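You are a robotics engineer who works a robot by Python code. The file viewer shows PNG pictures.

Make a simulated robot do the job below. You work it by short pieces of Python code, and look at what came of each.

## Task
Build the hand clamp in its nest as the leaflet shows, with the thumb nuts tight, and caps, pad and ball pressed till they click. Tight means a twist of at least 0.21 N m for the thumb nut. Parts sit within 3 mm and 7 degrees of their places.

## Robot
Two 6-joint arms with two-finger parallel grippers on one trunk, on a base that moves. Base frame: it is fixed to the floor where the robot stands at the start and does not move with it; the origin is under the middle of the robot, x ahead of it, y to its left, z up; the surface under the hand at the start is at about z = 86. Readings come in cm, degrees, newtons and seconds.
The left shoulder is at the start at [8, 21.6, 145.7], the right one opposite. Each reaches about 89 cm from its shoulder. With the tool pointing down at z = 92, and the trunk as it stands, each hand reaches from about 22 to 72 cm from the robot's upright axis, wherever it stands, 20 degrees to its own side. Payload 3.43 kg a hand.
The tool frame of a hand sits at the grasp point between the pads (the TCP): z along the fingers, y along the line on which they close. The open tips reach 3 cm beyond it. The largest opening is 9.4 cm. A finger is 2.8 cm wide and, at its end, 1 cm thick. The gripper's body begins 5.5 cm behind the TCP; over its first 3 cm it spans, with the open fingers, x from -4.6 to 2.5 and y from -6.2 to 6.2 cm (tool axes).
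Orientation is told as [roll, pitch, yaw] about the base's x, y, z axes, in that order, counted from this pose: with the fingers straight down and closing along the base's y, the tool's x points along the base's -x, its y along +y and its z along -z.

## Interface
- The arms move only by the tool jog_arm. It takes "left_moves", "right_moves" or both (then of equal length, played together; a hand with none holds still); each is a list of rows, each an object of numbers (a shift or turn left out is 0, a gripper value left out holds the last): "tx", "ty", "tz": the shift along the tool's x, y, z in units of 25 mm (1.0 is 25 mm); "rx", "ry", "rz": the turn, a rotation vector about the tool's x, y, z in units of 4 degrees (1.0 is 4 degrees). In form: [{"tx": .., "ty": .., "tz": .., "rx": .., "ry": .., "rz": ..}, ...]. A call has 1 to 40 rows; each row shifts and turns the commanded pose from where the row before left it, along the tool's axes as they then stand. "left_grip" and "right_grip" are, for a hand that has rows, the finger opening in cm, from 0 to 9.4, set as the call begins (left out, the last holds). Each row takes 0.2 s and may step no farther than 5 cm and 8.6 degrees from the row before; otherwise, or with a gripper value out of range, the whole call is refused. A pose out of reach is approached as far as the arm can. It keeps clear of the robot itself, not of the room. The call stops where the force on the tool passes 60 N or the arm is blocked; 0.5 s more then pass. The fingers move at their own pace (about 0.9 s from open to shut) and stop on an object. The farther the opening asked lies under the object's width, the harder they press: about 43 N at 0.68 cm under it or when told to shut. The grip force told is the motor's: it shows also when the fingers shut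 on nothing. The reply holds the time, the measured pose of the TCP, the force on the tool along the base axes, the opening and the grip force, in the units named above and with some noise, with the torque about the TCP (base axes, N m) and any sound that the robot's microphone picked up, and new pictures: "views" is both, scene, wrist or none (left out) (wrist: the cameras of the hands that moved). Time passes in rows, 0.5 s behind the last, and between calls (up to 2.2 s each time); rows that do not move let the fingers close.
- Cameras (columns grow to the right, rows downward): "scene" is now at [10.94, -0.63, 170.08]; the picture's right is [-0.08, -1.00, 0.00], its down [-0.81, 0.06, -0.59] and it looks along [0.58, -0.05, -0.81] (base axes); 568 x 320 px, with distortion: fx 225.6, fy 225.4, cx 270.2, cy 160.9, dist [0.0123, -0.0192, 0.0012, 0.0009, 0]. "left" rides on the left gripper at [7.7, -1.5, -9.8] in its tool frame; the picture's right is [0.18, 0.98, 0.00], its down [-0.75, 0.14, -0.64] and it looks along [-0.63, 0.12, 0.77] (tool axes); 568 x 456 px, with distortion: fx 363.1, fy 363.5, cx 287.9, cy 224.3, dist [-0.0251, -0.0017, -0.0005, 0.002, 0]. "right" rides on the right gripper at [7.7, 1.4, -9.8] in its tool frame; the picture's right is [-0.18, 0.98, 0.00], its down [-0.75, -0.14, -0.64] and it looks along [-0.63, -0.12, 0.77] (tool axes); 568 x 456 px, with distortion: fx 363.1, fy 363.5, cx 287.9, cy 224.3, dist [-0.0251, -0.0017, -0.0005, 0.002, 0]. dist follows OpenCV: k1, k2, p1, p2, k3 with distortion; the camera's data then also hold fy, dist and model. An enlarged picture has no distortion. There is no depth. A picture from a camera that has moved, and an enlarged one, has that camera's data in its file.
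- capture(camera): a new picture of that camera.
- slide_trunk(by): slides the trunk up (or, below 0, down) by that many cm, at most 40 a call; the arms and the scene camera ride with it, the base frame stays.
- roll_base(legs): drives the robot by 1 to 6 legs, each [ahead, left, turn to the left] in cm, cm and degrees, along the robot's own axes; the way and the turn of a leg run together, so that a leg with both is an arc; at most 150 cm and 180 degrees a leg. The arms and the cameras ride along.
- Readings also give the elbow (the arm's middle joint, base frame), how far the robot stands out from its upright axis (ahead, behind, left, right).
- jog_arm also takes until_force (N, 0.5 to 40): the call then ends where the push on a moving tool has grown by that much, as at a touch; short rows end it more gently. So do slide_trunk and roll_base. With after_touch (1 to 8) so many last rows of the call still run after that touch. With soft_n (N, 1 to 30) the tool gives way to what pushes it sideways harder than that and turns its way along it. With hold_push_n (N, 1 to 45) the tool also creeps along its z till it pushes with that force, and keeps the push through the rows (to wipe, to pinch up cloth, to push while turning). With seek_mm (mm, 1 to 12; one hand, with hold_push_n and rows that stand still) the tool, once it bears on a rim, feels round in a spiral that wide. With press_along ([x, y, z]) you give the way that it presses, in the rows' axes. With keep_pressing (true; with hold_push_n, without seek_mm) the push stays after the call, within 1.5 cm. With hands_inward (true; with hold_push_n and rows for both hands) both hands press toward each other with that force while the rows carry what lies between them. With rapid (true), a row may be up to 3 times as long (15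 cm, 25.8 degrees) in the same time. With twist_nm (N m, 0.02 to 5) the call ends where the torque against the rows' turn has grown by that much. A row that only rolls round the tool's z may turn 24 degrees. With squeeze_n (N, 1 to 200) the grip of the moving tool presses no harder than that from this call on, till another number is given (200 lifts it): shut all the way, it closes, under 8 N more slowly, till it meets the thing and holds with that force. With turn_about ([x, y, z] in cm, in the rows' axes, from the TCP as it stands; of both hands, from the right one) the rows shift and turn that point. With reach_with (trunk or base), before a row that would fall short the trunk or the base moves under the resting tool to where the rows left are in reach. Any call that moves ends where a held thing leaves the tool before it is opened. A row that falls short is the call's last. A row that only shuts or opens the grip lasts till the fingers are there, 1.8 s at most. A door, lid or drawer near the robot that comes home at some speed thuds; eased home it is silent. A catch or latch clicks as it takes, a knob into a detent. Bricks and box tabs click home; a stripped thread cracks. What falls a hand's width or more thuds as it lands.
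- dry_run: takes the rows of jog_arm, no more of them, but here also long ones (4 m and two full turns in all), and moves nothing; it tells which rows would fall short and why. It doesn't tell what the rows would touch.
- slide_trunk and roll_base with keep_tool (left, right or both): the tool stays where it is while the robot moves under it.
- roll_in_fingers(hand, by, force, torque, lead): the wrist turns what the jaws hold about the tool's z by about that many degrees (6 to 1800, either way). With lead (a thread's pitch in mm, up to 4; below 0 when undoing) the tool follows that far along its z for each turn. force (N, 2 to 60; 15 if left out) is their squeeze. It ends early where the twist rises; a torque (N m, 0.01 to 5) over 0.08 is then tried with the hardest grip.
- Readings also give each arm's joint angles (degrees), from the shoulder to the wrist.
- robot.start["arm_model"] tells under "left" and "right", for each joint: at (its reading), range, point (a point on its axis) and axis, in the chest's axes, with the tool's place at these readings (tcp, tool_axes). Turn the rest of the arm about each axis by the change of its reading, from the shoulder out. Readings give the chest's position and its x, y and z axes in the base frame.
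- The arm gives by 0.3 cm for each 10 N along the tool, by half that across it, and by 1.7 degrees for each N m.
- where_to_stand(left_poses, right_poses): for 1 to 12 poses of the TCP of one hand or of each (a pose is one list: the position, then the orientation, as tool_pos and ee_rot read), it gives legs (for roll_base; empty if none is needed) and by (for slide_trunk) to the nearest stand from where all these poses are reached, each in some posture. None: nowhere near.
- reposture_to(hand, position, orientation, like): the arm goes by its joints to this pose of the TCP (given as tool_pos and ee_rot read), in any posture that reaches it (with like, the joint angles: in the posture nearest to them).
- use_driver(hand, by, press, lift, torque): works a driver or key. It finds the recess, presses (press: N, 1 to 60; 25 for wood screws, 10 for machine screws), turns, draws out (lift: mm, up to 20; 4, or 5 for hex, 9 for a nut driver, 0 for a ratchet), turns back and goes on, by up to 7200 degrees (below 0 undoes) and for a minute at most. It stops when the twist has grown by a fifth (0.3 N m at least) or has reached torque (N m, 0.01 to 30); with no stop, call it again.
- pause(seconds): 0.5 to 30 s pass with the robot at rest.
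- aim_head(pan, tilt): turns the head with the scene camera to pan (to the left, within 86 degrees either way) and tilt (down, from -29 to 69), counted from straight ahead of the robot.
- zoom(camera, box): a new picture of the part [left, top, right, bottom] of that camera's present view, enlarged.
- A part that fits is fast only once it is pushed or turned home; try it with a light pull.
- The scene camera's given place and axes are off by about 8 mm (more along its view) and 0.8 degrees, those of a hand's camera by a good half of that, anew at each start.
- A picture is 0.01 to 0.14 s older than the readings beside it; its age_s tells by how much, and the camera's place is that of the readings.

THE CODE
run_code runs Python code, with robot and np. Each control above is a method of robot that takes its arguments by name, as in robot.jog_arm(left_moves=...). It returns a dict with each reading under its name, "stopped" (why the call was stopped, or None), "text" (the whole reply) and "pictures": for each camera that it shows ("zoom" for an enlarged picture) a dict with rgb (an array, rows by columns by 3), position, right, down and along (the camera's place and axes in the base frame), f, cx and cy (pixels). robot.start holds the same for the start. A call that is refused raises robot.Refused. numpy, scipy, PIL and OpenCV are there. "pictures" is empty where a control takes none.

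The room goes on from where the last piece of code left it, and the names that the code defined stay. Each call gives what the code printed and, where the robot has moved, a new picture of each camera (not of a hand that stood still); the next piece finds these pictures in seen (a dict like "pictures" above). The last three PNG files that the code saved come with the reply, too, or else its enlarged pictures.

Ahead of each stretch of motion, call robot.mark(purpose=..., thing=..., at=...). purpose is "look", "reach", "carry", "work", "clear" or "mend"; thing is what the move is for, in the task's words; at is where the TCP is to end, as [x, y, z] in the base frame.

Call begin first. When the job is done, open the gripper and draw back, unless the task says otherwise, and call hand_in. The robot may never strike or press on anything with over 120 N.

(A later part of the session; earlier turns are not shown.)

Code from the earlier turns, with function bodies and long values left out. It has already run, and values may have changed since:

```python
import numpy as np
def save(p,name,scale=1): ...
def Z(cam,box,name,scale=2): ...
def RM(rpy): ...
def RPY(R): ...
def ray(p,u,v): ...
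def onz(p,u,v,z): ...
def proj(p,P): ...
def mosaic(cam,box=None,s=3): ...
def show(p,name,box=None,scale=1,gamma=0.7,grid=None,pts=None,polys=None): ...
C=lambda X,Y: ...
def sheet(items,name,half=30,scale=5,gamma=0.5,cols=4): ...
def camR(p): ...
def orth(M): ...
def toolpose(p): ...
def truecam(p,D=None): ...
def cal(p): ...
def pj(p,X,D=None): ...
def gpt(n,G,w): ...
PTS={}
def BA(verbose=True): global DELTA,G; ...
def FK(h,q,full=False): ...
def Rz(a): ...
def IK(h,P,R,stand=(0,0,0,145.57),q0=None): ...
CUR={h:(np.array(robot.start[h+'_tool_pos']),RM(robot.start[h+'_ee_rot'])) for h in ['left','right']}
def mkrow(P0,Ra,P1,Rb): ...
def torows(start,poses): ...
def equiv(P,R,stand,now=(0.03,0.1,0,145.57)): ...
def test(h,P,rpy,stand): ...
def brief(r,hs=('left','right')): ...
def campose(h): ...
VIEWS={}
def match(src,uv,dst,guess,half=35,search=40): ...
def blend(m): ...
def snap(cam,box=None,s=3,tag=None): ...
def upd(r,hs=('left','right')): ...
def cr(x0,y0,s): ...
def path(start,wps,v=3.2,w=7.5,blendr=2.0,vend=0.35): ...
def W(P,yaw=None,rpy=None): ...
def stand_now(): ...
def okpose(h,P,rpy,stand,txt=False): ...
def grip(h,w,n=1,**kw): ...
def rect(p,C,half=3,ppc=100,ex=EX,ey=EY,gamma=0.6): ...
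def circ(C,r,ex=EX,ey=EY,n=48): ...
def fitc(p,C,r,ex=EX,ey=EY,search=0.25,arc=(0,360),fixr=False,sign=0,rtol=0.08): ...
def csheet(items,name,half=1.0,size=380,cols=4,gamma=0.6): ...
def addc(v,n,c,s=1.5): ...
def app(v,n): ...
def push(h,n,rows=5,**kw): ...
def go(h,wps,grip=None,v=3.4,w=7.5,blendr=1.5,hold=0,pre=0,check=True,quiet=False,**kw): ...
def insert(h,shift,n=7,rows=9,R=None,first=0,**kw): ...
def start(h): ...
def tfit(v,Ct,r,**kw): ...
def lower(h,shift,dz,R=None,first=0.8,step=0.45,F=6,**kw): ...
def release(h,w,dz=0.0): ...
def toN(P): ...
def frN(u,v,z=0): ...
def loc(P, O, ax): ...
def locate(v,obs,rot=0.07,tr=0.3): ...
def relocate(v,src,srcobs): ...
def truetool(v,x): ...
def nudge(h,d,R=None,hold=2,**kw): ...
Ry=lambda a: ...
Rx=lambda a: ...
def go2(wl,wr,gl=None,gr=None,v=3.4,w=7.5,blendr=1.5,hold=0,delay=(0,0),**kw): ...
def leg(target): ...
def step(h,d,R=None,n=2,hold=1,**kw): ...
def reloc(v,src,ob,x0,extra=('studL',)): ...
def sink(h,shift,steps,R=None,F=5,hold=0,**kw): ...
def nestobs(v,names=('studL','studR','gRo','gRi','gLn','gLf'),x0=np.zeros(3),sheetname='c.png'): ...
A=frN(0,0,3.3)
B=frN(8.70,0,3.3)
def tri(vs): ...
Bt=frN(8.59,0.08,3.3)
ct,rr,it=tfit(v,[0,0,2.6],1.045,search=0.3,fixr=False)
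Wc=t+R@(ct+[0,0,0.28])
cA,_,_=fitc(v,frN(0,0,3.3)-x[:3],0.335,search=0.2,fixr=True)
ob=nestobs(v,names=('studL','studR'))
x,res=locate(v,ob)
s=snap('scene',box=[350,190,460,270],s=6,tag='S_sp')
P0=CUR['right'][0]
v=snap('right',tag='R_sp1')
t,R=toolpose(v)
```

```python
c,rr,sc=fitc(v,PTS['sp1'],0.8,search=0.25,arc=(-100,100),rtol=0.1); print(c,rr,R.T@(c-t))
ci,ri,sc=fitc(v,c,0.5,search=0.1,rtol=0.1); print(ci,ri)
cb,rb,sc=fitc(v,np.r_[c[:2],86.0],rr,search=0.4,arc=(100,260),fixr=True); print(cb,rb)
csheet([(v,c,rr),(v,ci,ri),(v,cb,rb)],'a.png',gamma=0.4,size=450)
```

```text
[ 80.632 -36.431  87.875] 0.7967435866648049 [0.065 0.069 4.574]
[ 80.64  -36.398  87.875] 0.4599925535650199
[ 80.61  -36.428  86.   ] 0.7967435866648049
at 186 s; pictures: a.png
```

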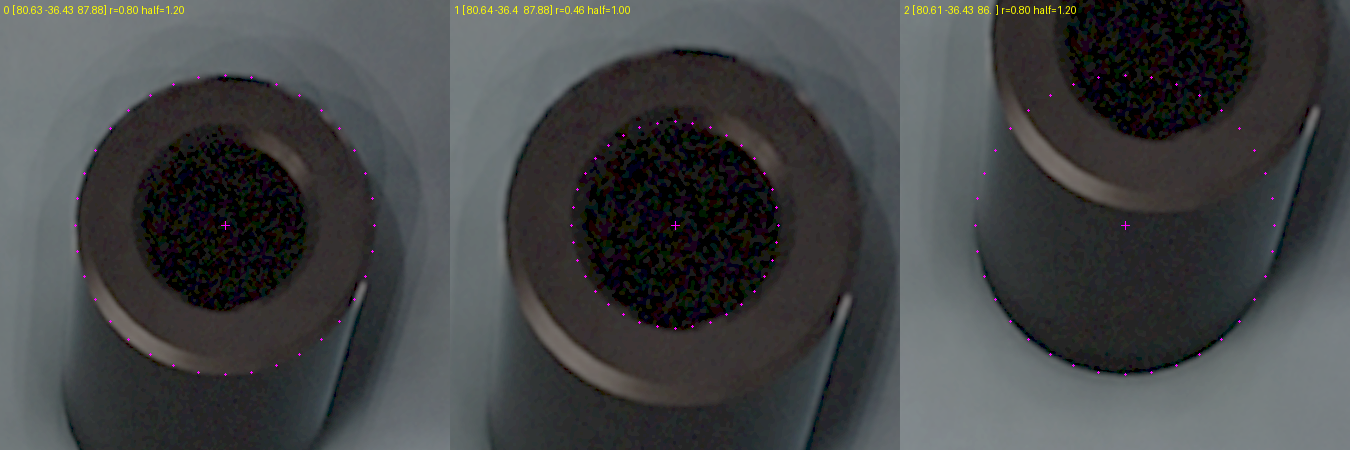

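```python
r=step('right',[-0.05,0.05,-2.8],n=3,hold=1)
v=snap('right',tag='R_sp1b'); t,R=toolpose(v)
c,rr,sc=fitc(v,c,0.8,search=0.3,fixr=True); ct=R.T@(c-t); print(c,ct)
if abs(ct[0])<0.3 and abs(ct[1])<0.3 and 1.5<ct[2]<2.2:
    r=grip('right',0,squeeze_n=25)
    v=snap('right',tag='R_sp1c')
    ct,rr,it=tfit(v,[ct[0],0,ct[2]],0.8,search=0.25,fixr=True); print(ct,rr)
    ct2,rr2,it2=tfit(v,ct,0.46,search=0.15,fixr=False); print(ct2,rr2)
    cb,rb,it3=tfit(v,ct+[0,0,1.875],0.8,search=0.25,arc=(100,260),fixr=True); print(cb)
    csheet([it,it2,it3],'a.png',size=450,gamma=0.4)
else: show(v,'a.png',box=[400,100,1300,800])
```

```text
t=187.0 stopped=None
 right: pos [80.79, -36.51, 89.72] rot [0.1, 0.1, 2.7] F [0.6, -0.1, 0.0] T [0.0, -0.01, 0.02] w 2.99 gf 0.0 q [38.7, 8.1, 0.0, 80.8, 0.1, -89.0, -6.4]
 base [21.55, -20.96, 35.0] chest [21.56, -20.92, 149.81]
 right joints allow a turn about the tool's z of: [170.0, -160.0]
 moved [ 0.029  0.033 -2.702]
[ 80.764 -36.355  87.875] [-0.036  0.113  1.872]
t=188.5 stopped=None
 right: pos [80.82, -36.5, 89.75] rot [0.1, 0.1, 2.7] F [0.2, -0.3, 0.3] T [-0.01, 0.01, -0.02] w 1.47 gf 25.1 q [38.7, 8.1, 0.0, 80.8, 0.1, -89.0, -6.3]
 base [21.55, -20.97, 35.0] chest [21.54, -20.91, 149.81]
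 right joints allow a turn about the tool's z of: [170.0, -160.0]
[ 0.08  -0.114  1.872] 0.8
[-0.015 -0.094  1.872] 0.41573550119141534
[ 0.063 -0.001  3.747]
at 189 s; pictures: scene, right, a.png
```

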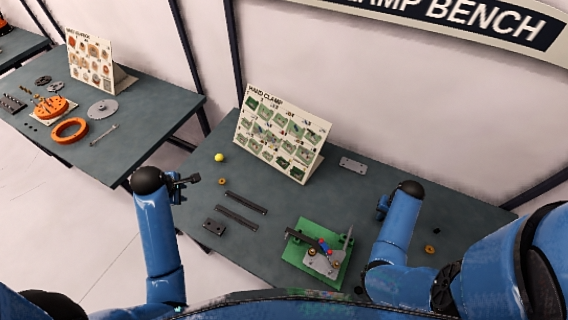

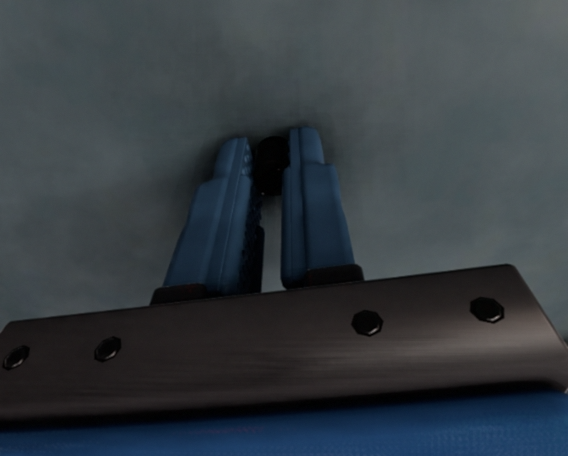

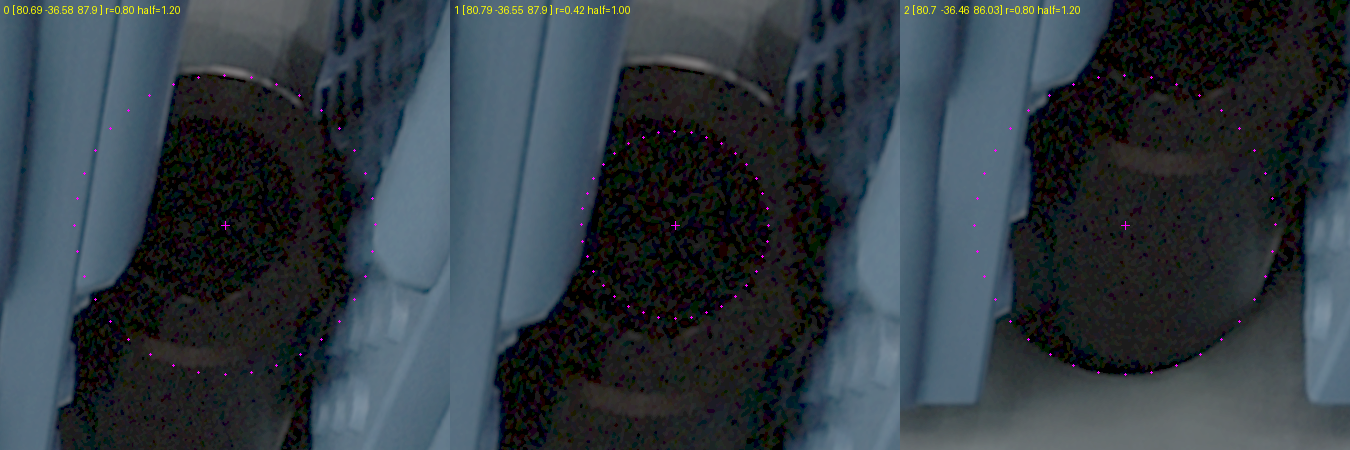

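```python
cs=np.array([0.06,-0.01,3.75])
R=RM([0,0,2.6]); Pt=PTS['studL']-R@cs; print(Pt)
robot.mark(purpose="carry",thing="spacer",at=[float(Pt[0]),float(Pt[1]),93.9])
P0=CUR['right'][0]
r=go('right',[W([P0[0],P0[1],94.0],2.6),W([73,-31.5,100.3],2.6),W([Pt[0]+1.0,Pt[1]-0.5,100.6],2.6),W([Pt[0],Pt[1],99.7],2.6)],hold=2)
v=snap('right',tag='R_s1')
cb,rb,it3=tfit(v,cs,0.79,search=0.25,arc=(110,250),fixr=True); print(cb); csheet([it3],'b.png')
show(v,'a.png',pts=[pj(v,PTS[n]) for n in ('studL','studR','gRo','gRi','gLn','gLf')]+[pj(v,A),pj(v,B)])
```

```text
[ 50.628 -19.112  98.568]
t=192.0 stopped=None
 right: pos [50.58, -19.17, 99.7] rot [0.1, 0.0, 2.6] F [0.7, 0.7, -0.9] T [0.0, 0.0, -0.04] w 1.47 gf 25.5 q [-20.5, -28.0, 0.0, 131.9, 0.0, -103.9, 52.9]
 base [21.55, -20.97, 35.0] chest [21.55, -20.92, 149.81]
 right joints allow a turn about the tool's z of: [110.0, -220.0]
 off [-0.076 -0.063 -0.006] [ 0.176 -0.082 -0.016] 17 rows
[0.063 0.003 3.75 ]
at 192 s; pictures: scene, right, b.png, a.png
```

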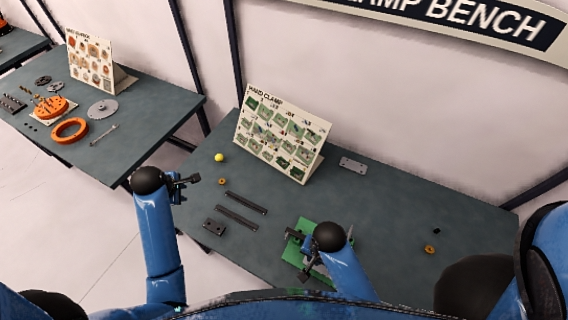

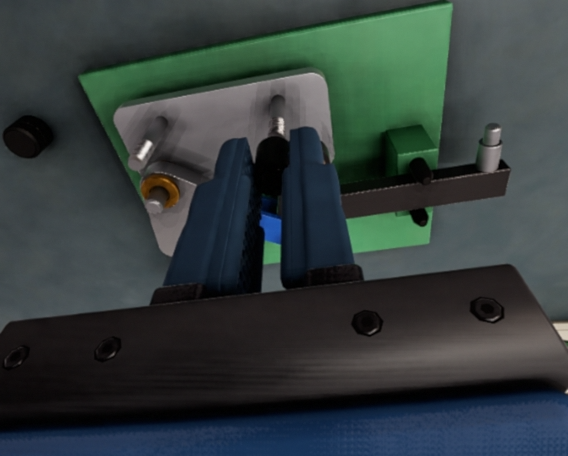

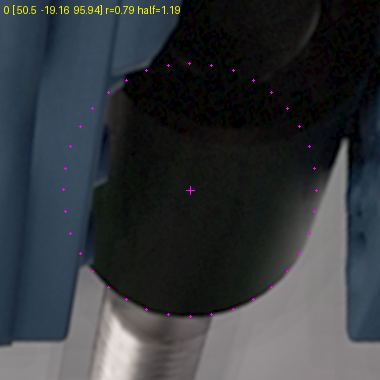

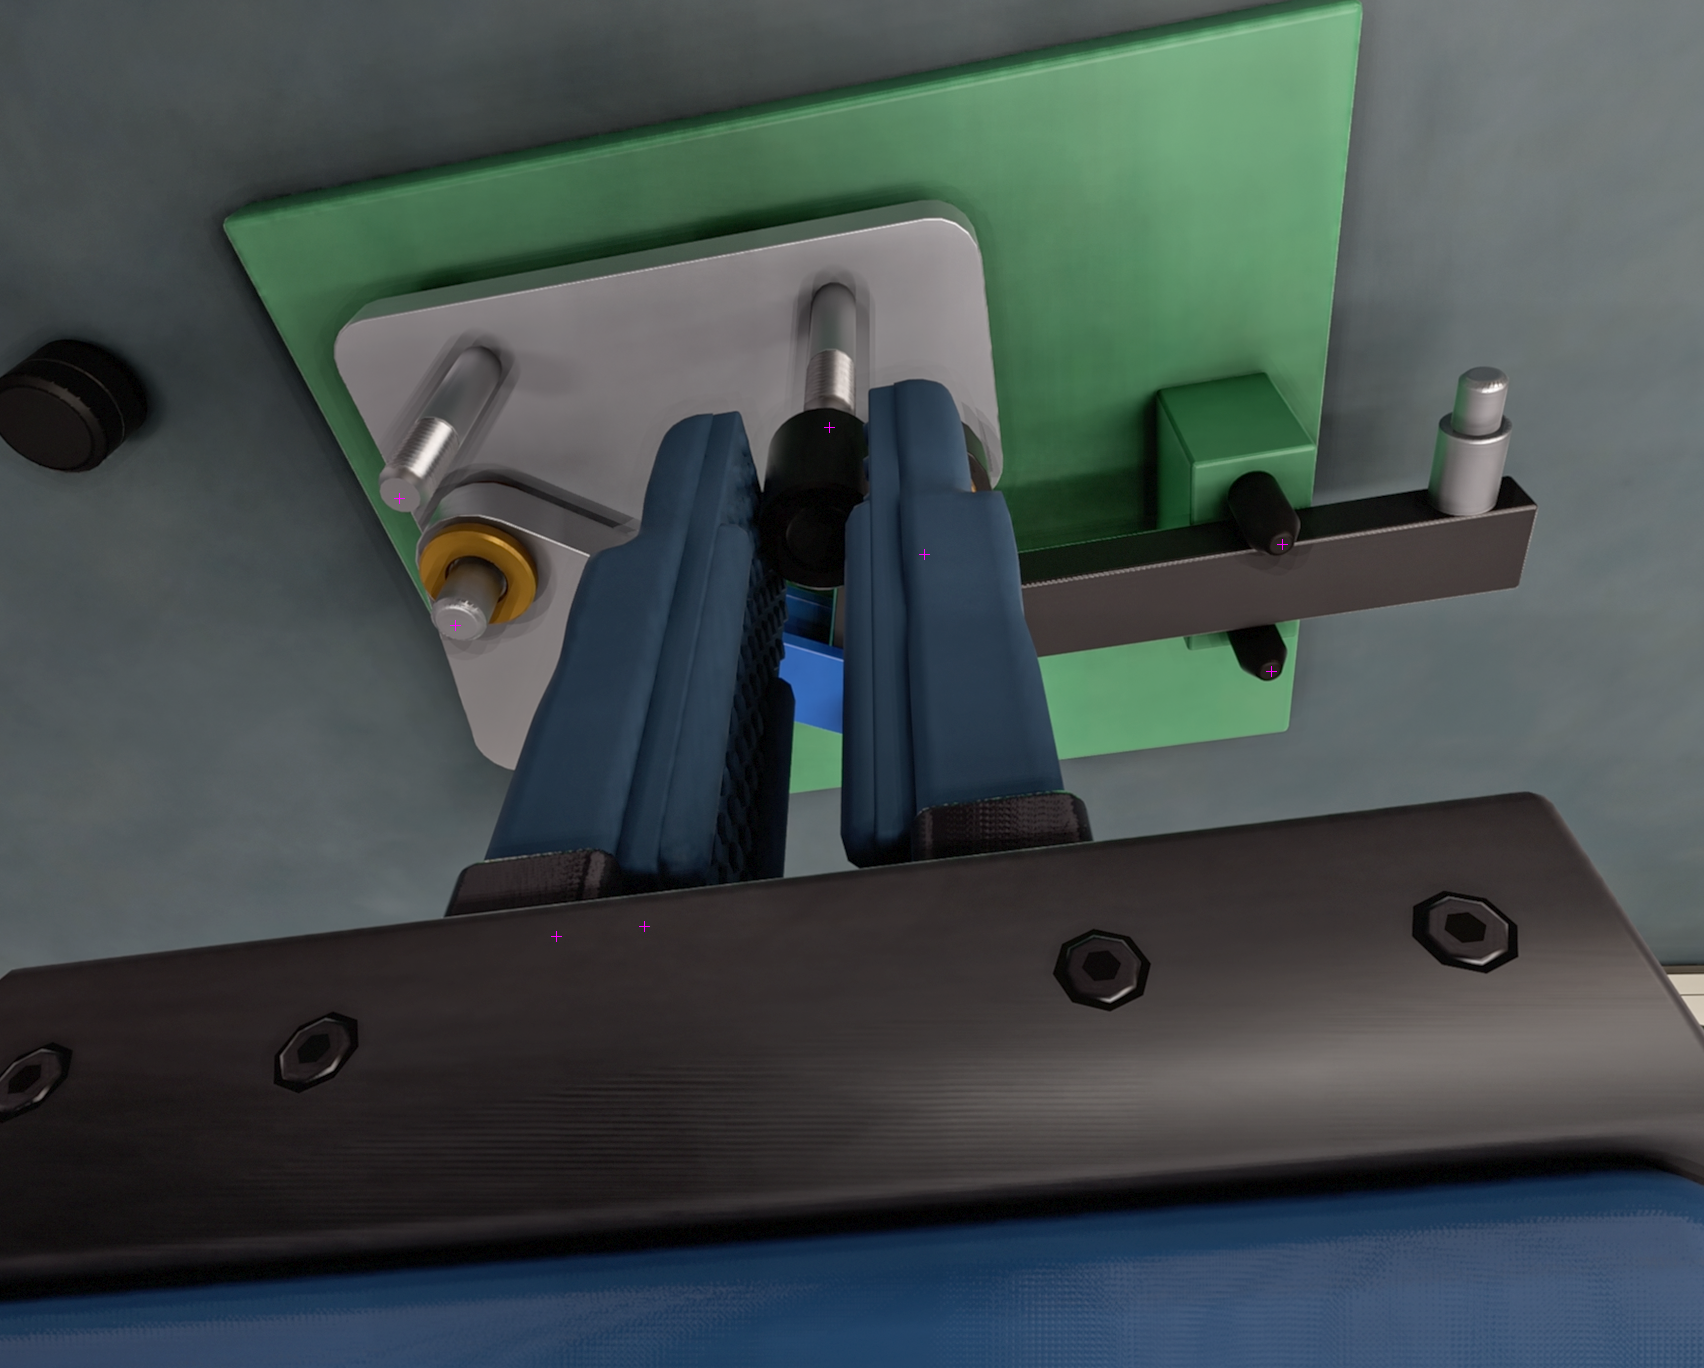

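```python
def footob(v,n,x0=np.zeros(3)):
    F=np.r_[PTS[n][:2],90.107]; t,R=toolpose(v); o,_=truecam(v); d=o-F; a=np.degrees(np.arctan2(d[1],d[0]))
    c,r_,s=fitc(v,F-x0[:3],0.4,search=0.2,arc=(a-75,a+75),fixr=True); return (F,pj(v,c),2.5),(v,c,r_)
ob=nestobs(v,names=('studR','gLn','gLf')); o1,i1=footob(v,'studL'); o2,i2=footob(v,'studR'); csheet([i1,i2],'a.png')
for o in (ob,ob+[o1,o2]):
    x,res=locate(v,o); t,R=truetool(v,x); Sb=t+R@np.array([0.063,0,3.75]); print(x,res,'spacer-stud',Sb-PTS['studL'],RPY(R))
```

```text
[ 0.012  0.021  0.068 -0.008  0.005  0.015] [-0.041  0.307  0.093 -0.438  0.002 -0.169] spacer-stud [-0.063 -0.022  1.194] [ 0.164 -0.085  2.598]
[ 0.007  0.023  0.068 -0.007  0.008  0.016] [-0.086  0.49   0.02  -0.344 -0.065 -0.088 -0.058 -0.532  0.286  0.01 ] spacer-stud [-0.067 -0.019  1.193] [ 0.165 -0.082  2.599]
at 192 s; pictures: c.png, a.png
```

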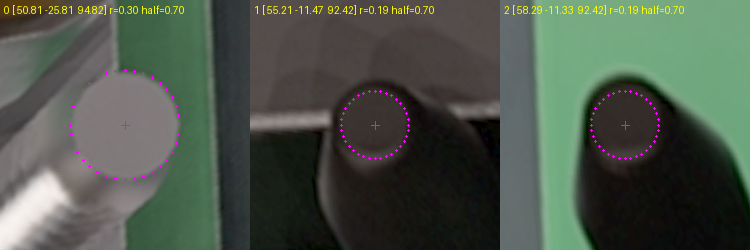

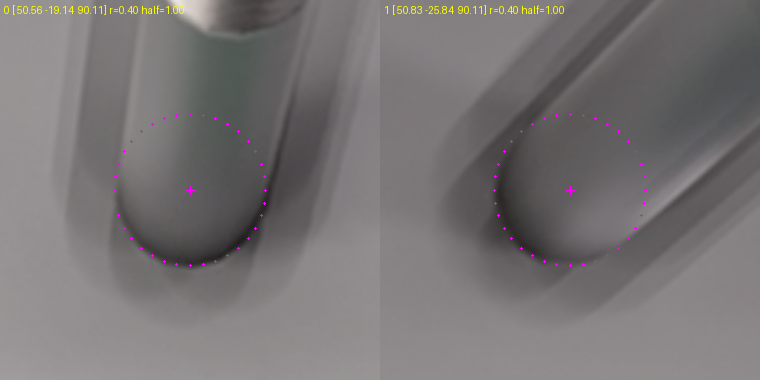

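```python
r=sink('right',[0.04,0.02],[0.5,0.4,0.25,0.25,0.4]+[0.5]*8+[0.15],F=5,hold=1)
v=snap('right',tag='R_s1b'); ob=nestobs(v,names=('gLn','gLf')); x,res=locate(v,ob); t,R=truetool(v,x); print(x,res,'spacer bottom',toN(t+R@cs))
show(v,'a.png')
```

```text
t=193.4 stopped=stopped in row 4 (right hand): the force on the tool changed by as much as was asked; the commanded pose now lies on the row's line, as far along as the tool got
 right: pos [50.46, -19.05, 98.5] rot [0.1, 0.0, 2.7] F [-1.1, -0.3, 0.8] T [0.0, 0.01, 0.0] w 1.47 gf 25.1 q [-21.1, -28.1, 0.0, 130.1, 0.0, -101.9, 53.5]
 base [21.55, -20.96, 35.0] chest [21.54, -20.92, 149.81]
 right joints allow a turn about the tool's z of: [110.0, -220.0] | stopped in row 4 (right hand): the force on the tool changed by as much as was asked; the commanded pose now lies on the row's line, as far along as the tool got
 now [ 50.438 -19.049  98.524] moved [-0.114  0.126 -1.169]
[ 0.034  0.062  0.107  0.001 -0.001 -0.   ] [ 0.029 -0.153  0.004  0.217] spacer bottom [ 0.841 -3.531  4.774]
at 193 s; pictures: scene, right, c.png, a.png
```

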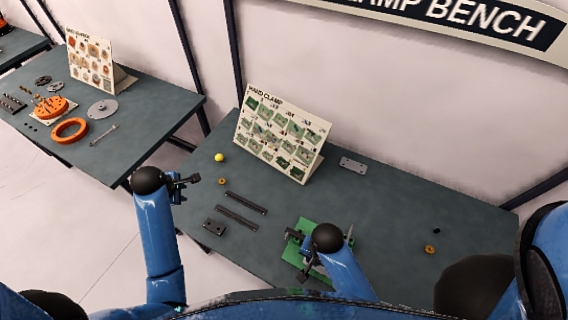

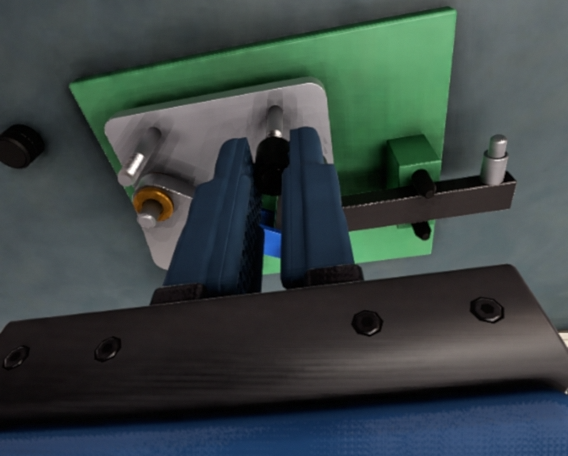

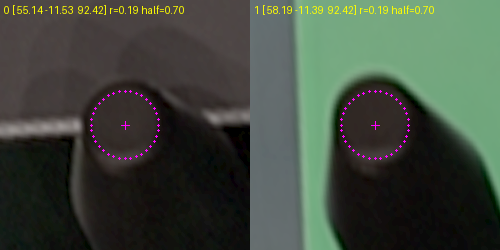

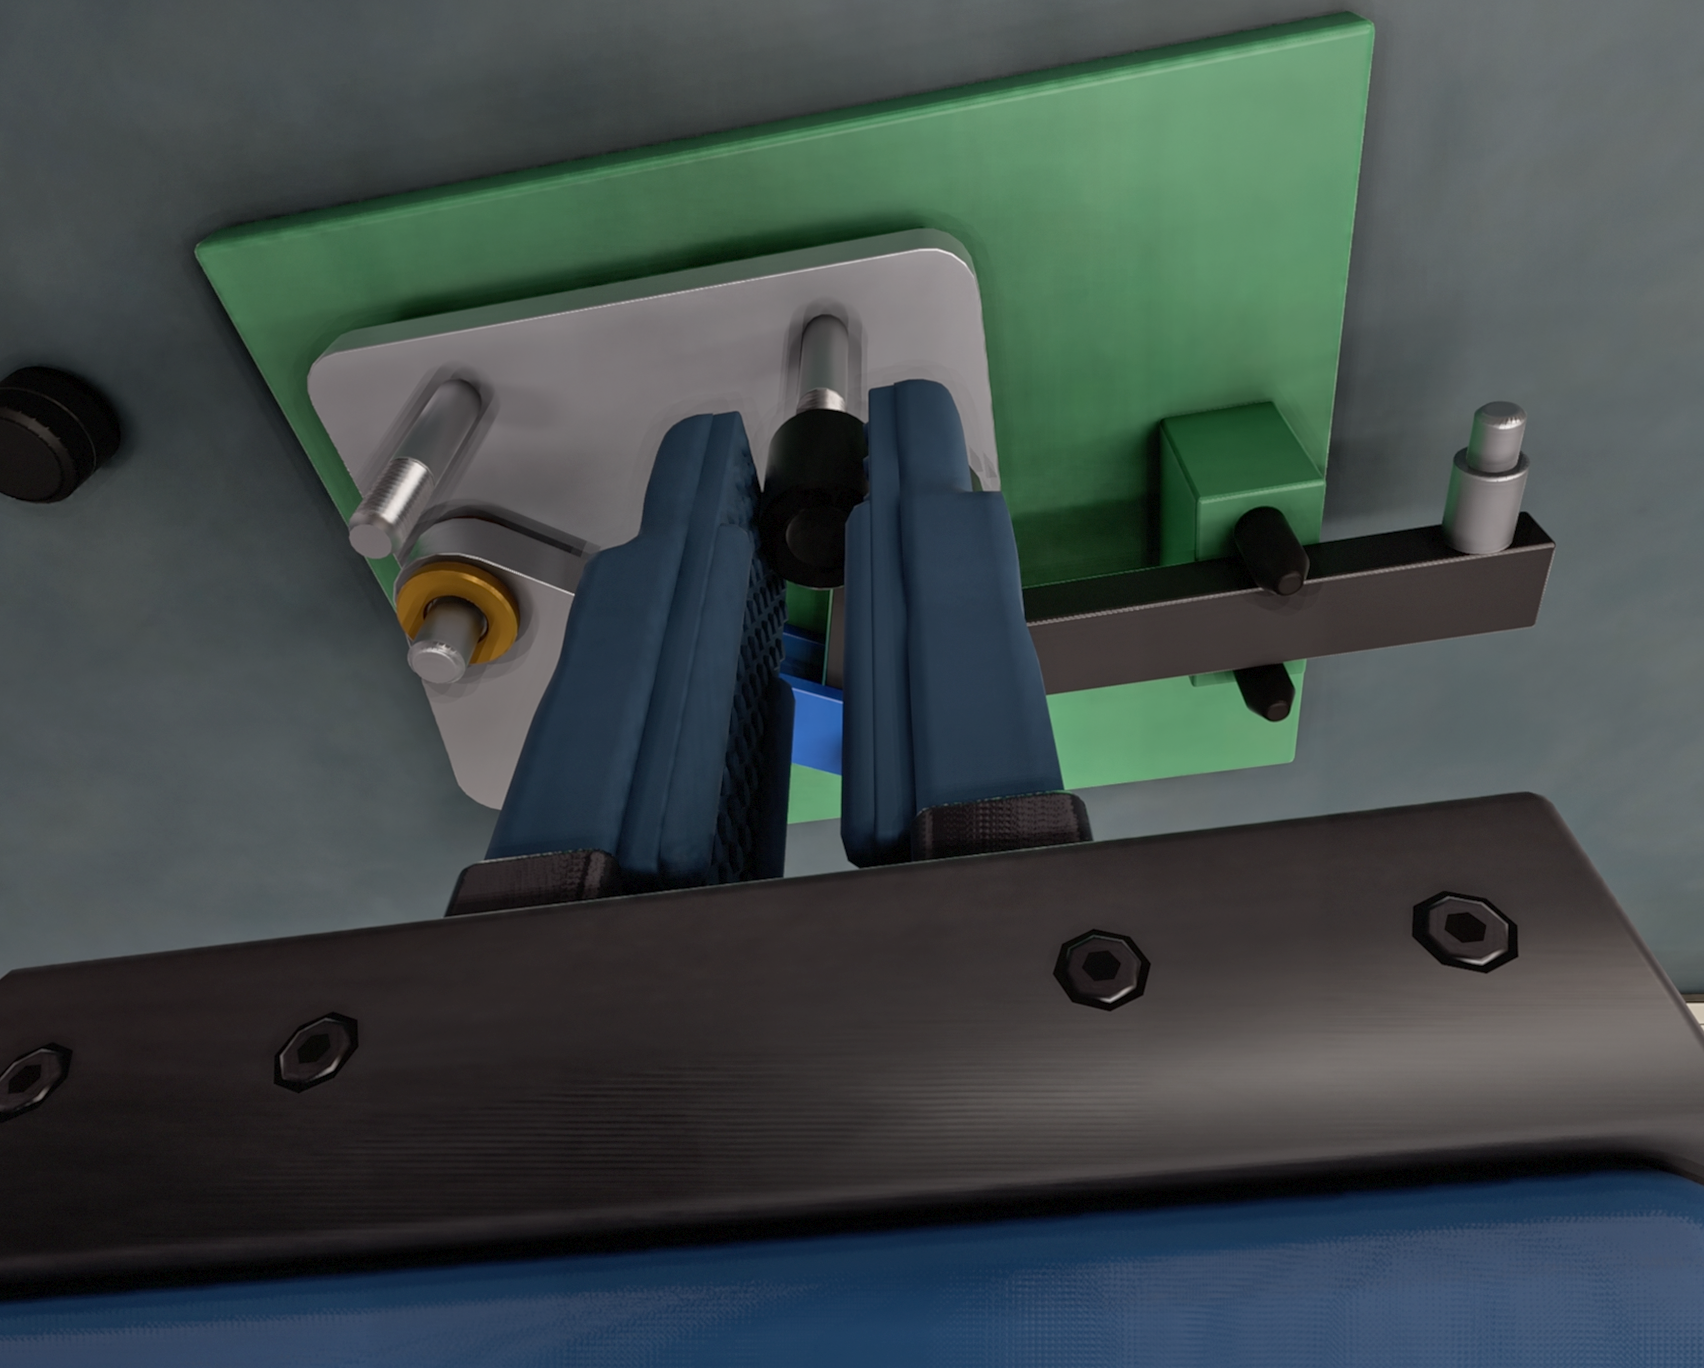

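```python
ob=nestobs(v,names=('studR','gLn','gLf')); o1,i1=footob(v,'studL'); x,res=locate(v,ob+[o1]); t,R=truetool(v,x); e=t+R@np.array([0.063,0,3.75])-PTS['studL']; print(e,res)
r=sink('right',-e[:2],[-0.02,0.05,0.15,0.2,0.3]+[0.5]*8+[0.15],F=6,hold=1)
v=snap('right',tag='R_s1c'); ob=nestobs(v,names=('gLn',)); x,res=locate(v,ob); t,R=truetool(v,x); print(x,res,'spacer bottom',toN(t+R@cs))
show(v,'a.png',scale=0.7)
```

```text
[-0.203  0.125  0.12 ] [ 0.017  0.254 -0.051 -0.032 -0.055  0.158  0.085 -0.564]
t=195.8 stopped=stopped in row 9 (right hand): the force on the tool changed by as much as was asked; the commanded pose now lies on the row's line, as far along as the tool got
 right: pos [50.74, -19.17, 96.83] rot [0.1, 0.0, 2.7] F [-0.6, 0.1, -0.2] T [0.05, 0.01, 0.01] w 1.47 gf 25.8 q [-20.2, -28.3, 0.0, 126.9, 0.1, -98.5, 52.6]
 base [21.56, -20.96, 35.0] chest [21.58, -20.9, 149.8]
 right joints allow a turn about the tool's z of: [120.0, -220.0] | stopped in row 9 (right hand): the force on the tool changed by as much as was asked; the commanded pose now lies on the row's line, as far along as the tool got
 now [ 50.645 -19.232  96.801] moved [ 0.206 -0.182 -1.723]
[ 0.049  0.065  0.07   0.001 -0.001 -0.   ] [0.032 0.034] spacer bottom [ 1.036 -3.326  3.014]
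at 196 s; pictures: scene, right, c.png, a.png
```

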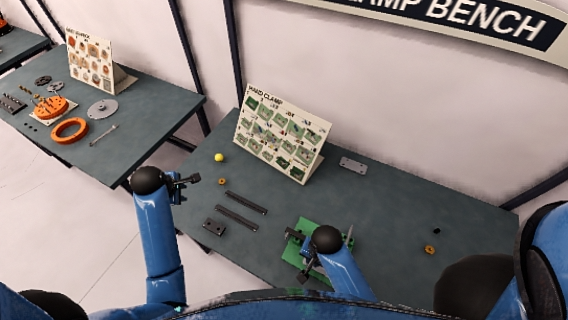

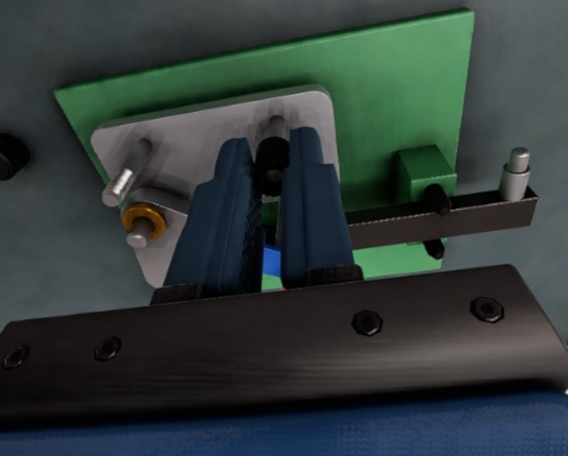

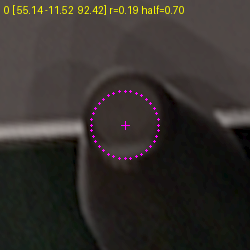

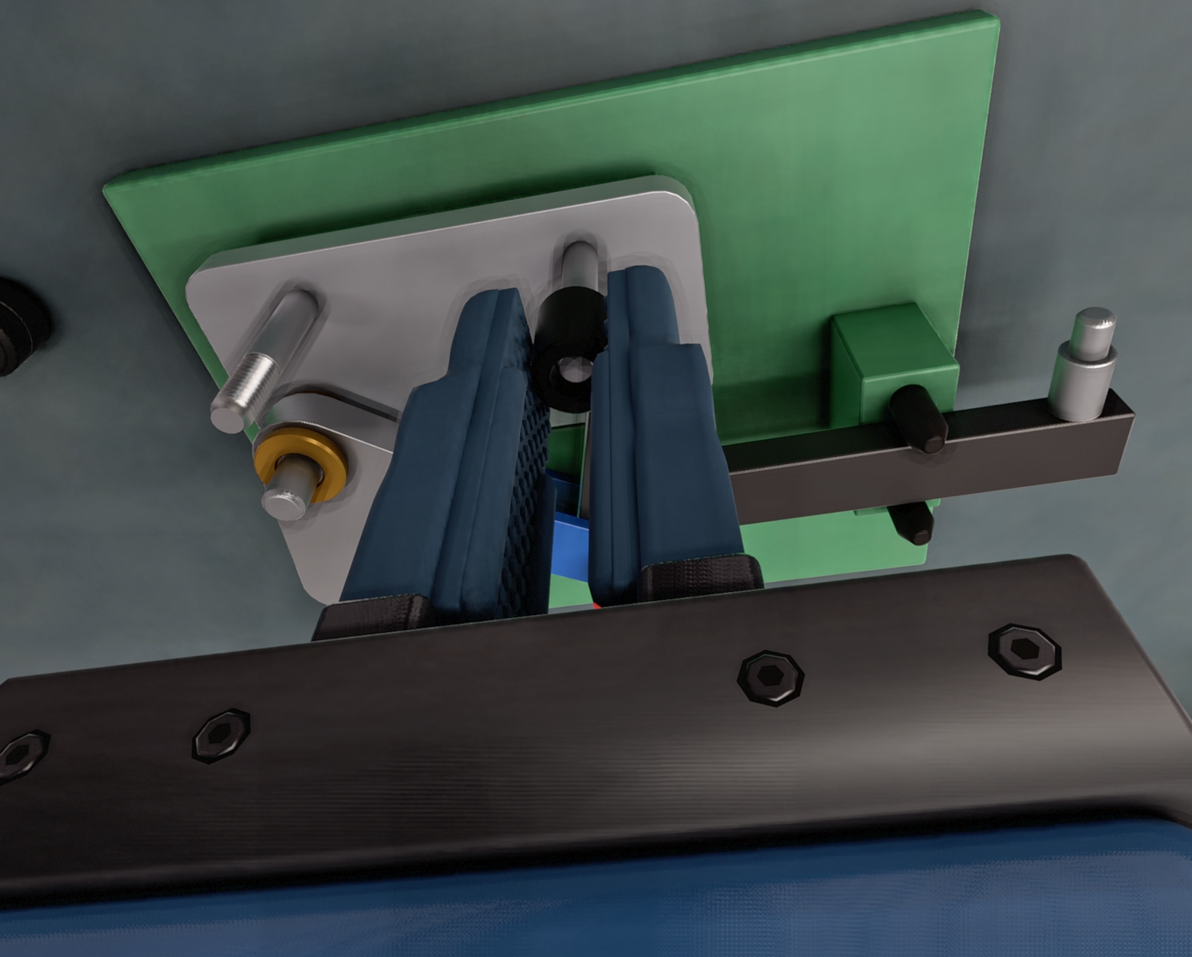

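```python
r=sink('right',[-0.05,0.05],[0.05,0.2,0.35]+[0.5]*4+[0.25,0.15],F=8,hold=1)
v=snap('right',tag='R_s1d'); ob=nestobs(v,names=('gLn','studR')); x,res=locate(v,ob); t,R=truetool(v,x); print(x,res,'spacer bottom',toN(t+R@cs))
show(v,'a.png',scale=0.7)
```

```text
t=197.9 stopped=None
 right: pos [50.71, -19.07, 93.87] rot [0.1, -0.1, 2.7] F [0.0, -0.5, 2.2] T [0.02, -0.03, 0.04] w 1.47 gf 25.3 q [-20.5, -28.2, 0.0, 121.6, 0.0, -93.3, 52.8]
 base [21.55, -20.97, 35.0] chest [21.53, -20.92, 149.81]
 right joints allow a turn about the tool's z of: [120.0, -220.0]
 now [ 50.643 -19.052  93.844] moved [-0.002  0.179 -2.958]
[-0.024 -0.035  0.072 -0.029  0.014  0.031] [ 0.021 -1.207 -0.017  0.57 ] spacer bottom [ 0.952 -3.385  0.059]
at 198 s; pictures: scene, right, c.png, a.png
```

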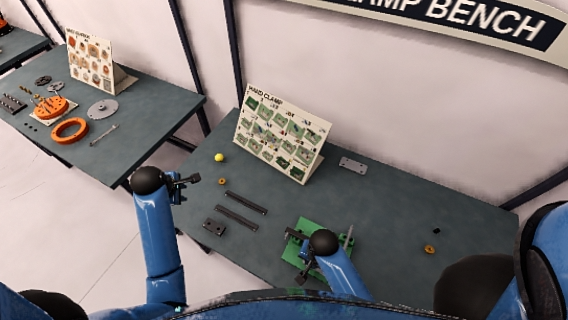

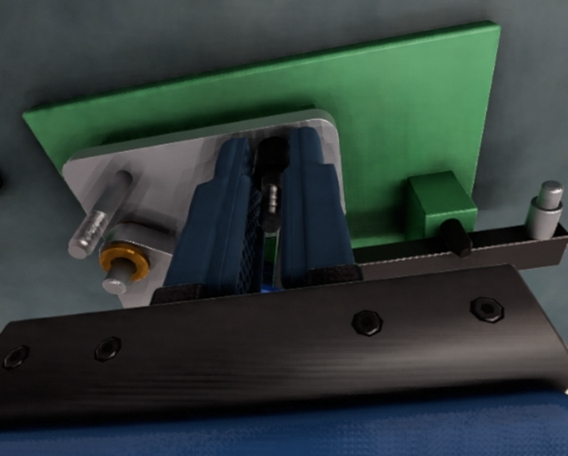

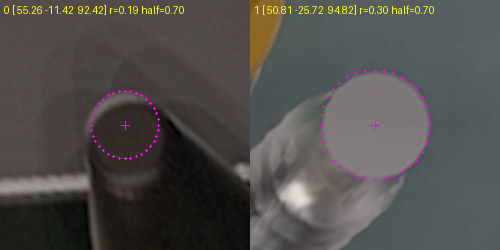

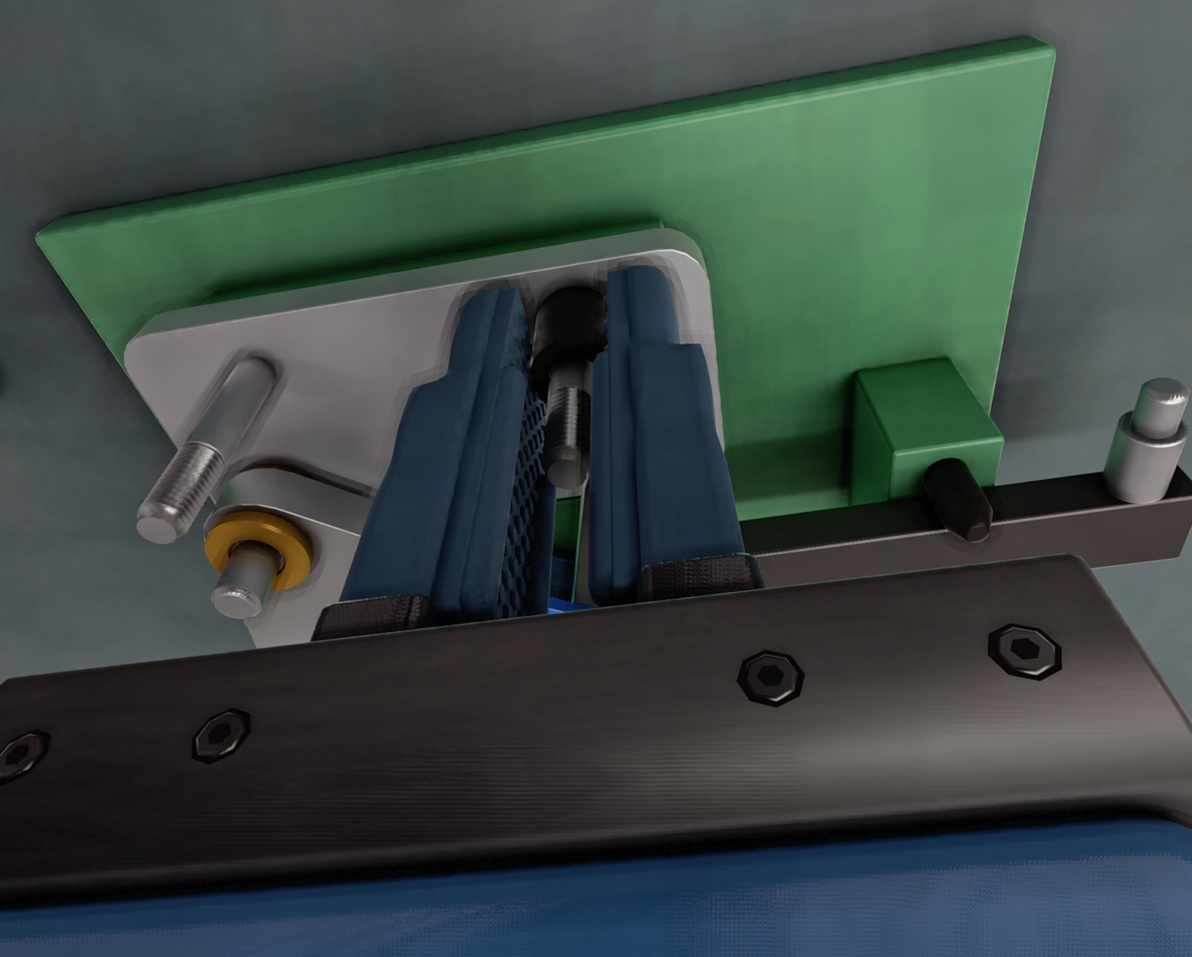

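```python
s=VIEWS['S_sp']; c1,_,_=fitc(s,PTS['sp1'],0.46,search=0.5,fixr=True,sign=1); g=onz(cal(s),527,239,87.88); c2,_,_=fitc(s,g,0.46,search=0.5,fixr=True,sign=1); print(c1,g,c2)
sp2=c2+(np.array([80.68,-36.41,87.875])-c1); print(sp2); PTS['sp2']=sp2
robot.mark(purpose="clear",thing="spacer",at=[50.7,-19.1,99.0])
r=release('right',2.8)
robot.mark(purpose="reach",thing="spacer",at=[float(sp2[0]),float(sp2[1]),89.8])
P0=CUR['right'][0]
r=go('right',[W([P0[0],P0[1],100.2],2.6),W([69,-35.0,99.5],2.6),W([sp2[0]-1.5,sp2[1]+1.8,96.8],2.6),W([sp2[0],sp2[1],95.0],2.6),W([sp2[0],sp2[1],92.5],2.6)],grip=3.0,hold=2,blendr=1.2)
v=snap('right',tag='R_sp2'); t,R=toolpose(v)
c,rr,sc=fitc(v,sp2,0.8,search=0.6,fixr=True); print(c,R.T@(c-t))
show(v,'a.png',polys=[pj(v,circ(c,0.8))],pts=[pj(v,PTS['nut2'])])
```

```text
[ 80.638 -36.558  87.875] [ 86.789 -56.562  87.88 ] [ 86.753 -56.555  87.88 ]
[ 86.795 -56.407  87.88 ]
t=198.8 stopped=None
 right: pos [50.78, -19.12, 93.93] rot [0.1, -0.1, 2.7] F [0.2, -1.3, -0.5] T [0.04, 0.02, -0.01] w 2.76 gf 0.0 q [-20.5, -28.1, 0.0, 121.5, 0.0, -93.2, 52.8]
 base [21.55, -20.96, 35.0] chest [21.55, -20.91, 149.81]
 right joints allow a turn about the tool's z of: [120.0, -220.0]
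t=203.5 stopped=None
 right: pos [86.7, -56.46, 92.59] rot [0.0, 0.0, 2.7] F [0.0, 0.1, -0.3] T [0.0, -0.02, -0.02] w 3.01 gf 0.0 q [61.0, 27.9, 0.0, 56.8, 0.0, -84.6, -28.7]
 base [21.55, -20.96, 35.0] chest [21.55, -20.9, 149.81]
 right joints allow a turn about the tool's z of: [200.0, -140.0]
 off [-0.103 -0.091  0.073] [ 0.012 -0.033  0.124] 23 rows
[ 86.78  -56.338  87.88 ] [-0.092  0.155  4.693]
at 204 s; pictures: scene, right, a.png
```

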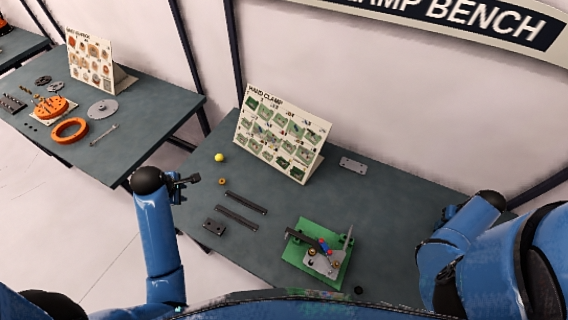

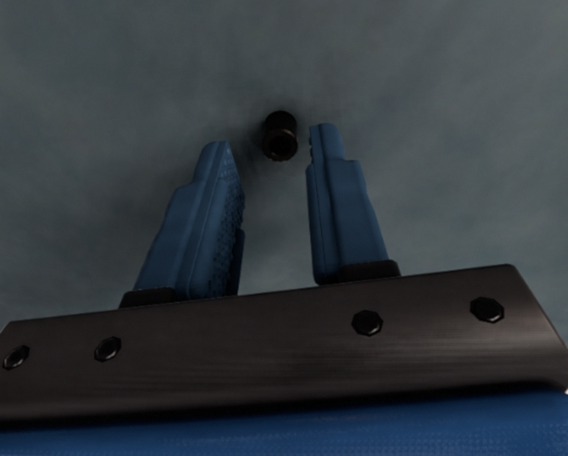

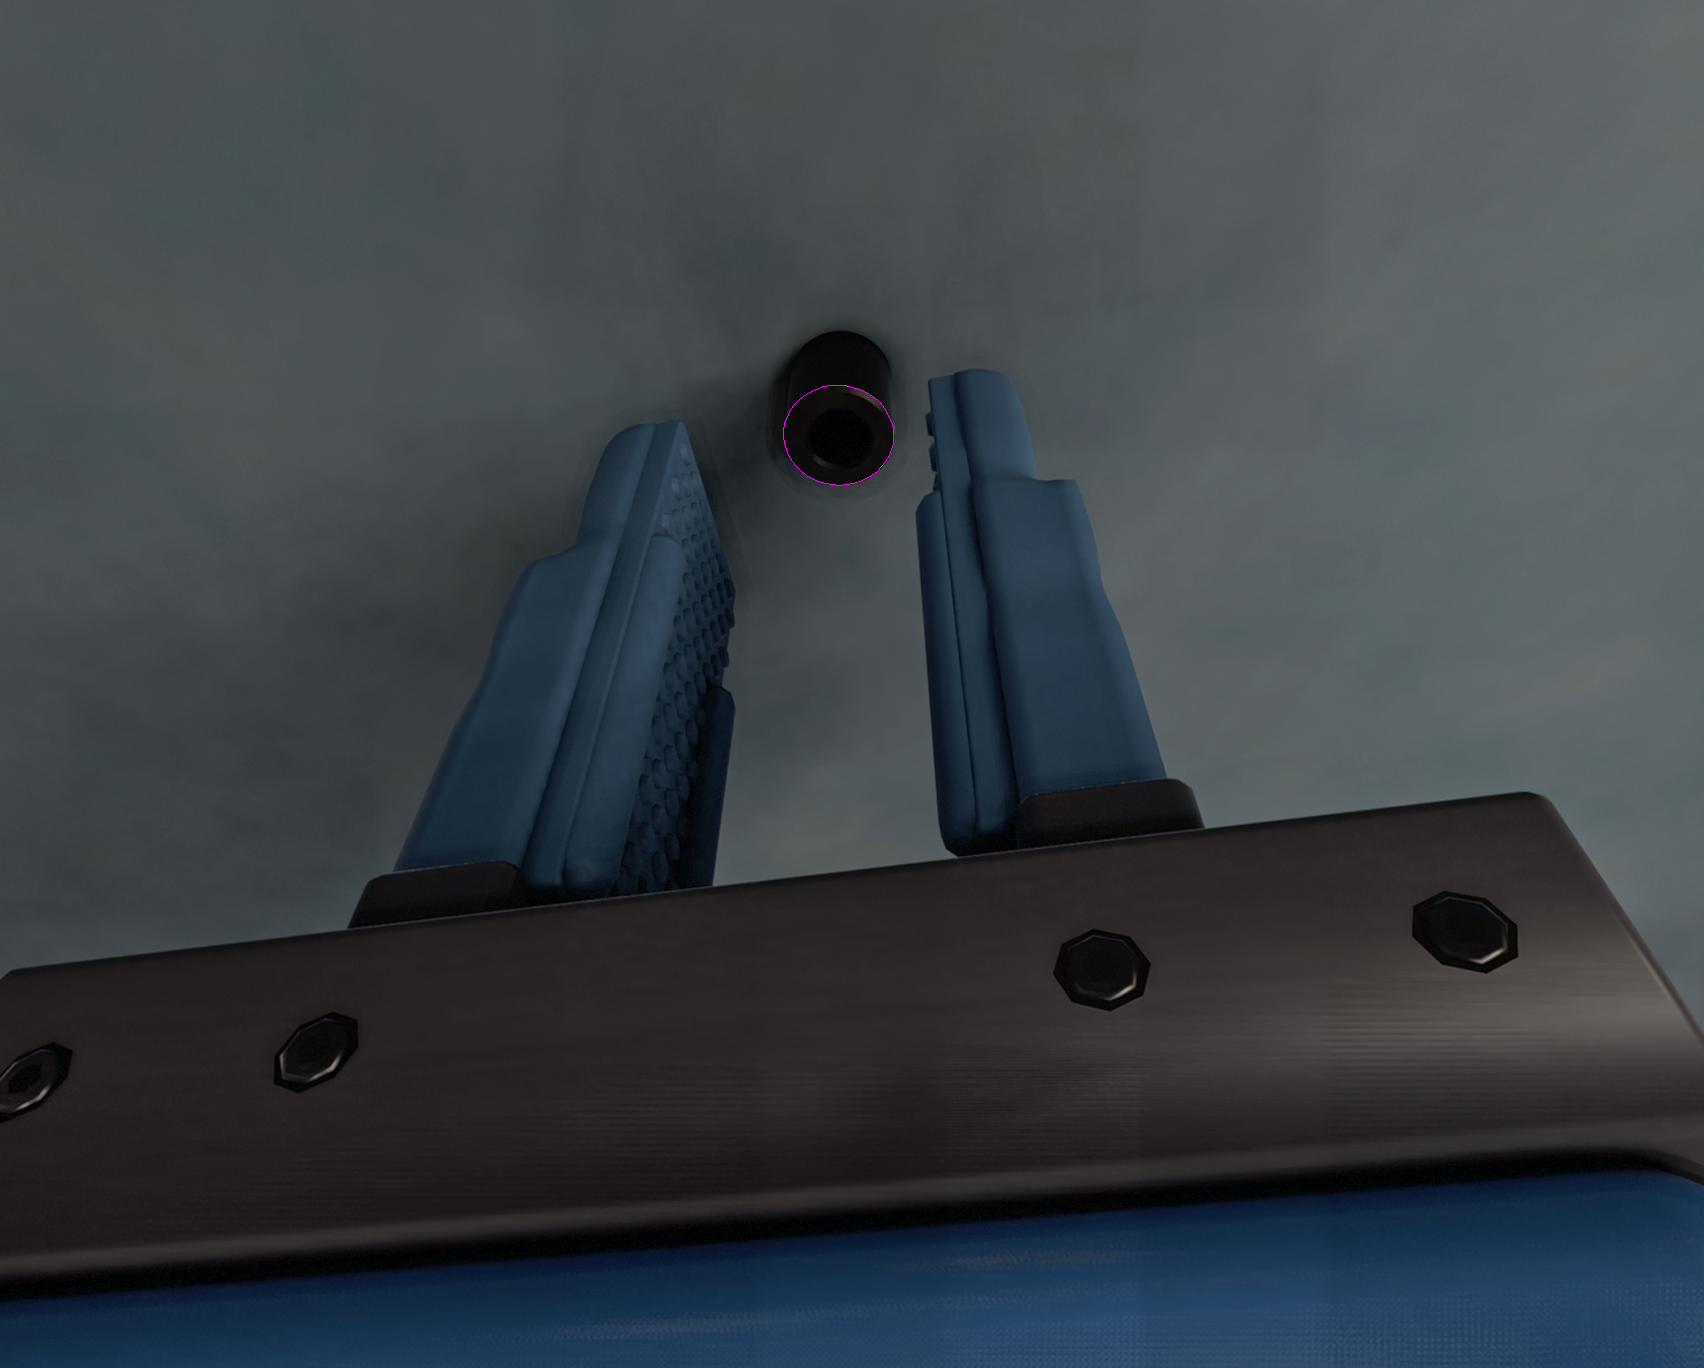

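```python
r=step('right',[0.02,0.15,-2.9],n=3,hold=1)
v=snap('right',tag='R_sp2b'); t,R=toolpose(v)
c,rr,sc=fitc(v,c,0.8,search=0.3,fixr=True); ct=R.T@(c-t); print(c,ct)
if abs(ct[0])<0.3 and abs(ct[1])<0.3 and 1.5<ct[2]<2.2:
    r=grip('right',0,squeeze_n=25)
    v=snap('right',tag='R_sp2c')
    ct1,rr,it=tfit(v,[ct[0],0,ct[2]],0.8,search=0.25,fixr=True,arc=(-40,25)); print(ct1,rr)
    cb,rb,it3=tfit(v,[ct[0],0,ct[2]+1.875],0.79,search=0.25,arc=(110,250),fixr=True); print(cb)
    csheet([it,it3],'a.png',size=450,gamma=0.4)
else: show(v,'a.png',box=[400,100,1300,800])
```

```text
t=204.5 stopped=None
 right: pos [86.91, -56.32, 89.74] rot [0.0, 0.0, 2.7] F [-0.3, 0.6, 0.0] T [-0.02, 0.0, 0.01] w 3.01 gf 0.0 q [60.7, 29.6, 0.0, 48.8, 0.0, -78.3, -28.4]
 base [21.55, -20.97, 35.0] chest [21.57, -20.94, 149.81]
 right joints allow a turn about the tool's z of: [200.0, -140.0]
 moved [ 0.168  0.109 -2.863]
[ 86.804 -56.43   87.88 ] [ 0.06  -0.037  1.83 ]
t=205.9 stopped=None
 right: pos [86.85, -56.53, 89.71] rot [0.0, 0.0, 2.7] F [-1.0, -0.2, 0.3] T [-0.01, 0.0, 0.0] w 1.5 gf 25.2 q [60.8, 29.6, 0.0, 48.7, 0.0, -78.3, -28.4]
 base [21.55, -20.96, 35.0] chest [21.54, -20.92, 149.81]
 right joints allow a turn about the tool's z of: [200.0, -140.0]
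[-0.034  0.001  1.83 ] 0.8
[-0.017 -0.006  3.705]
at 206 s; pictures: scene, right, a.png
```

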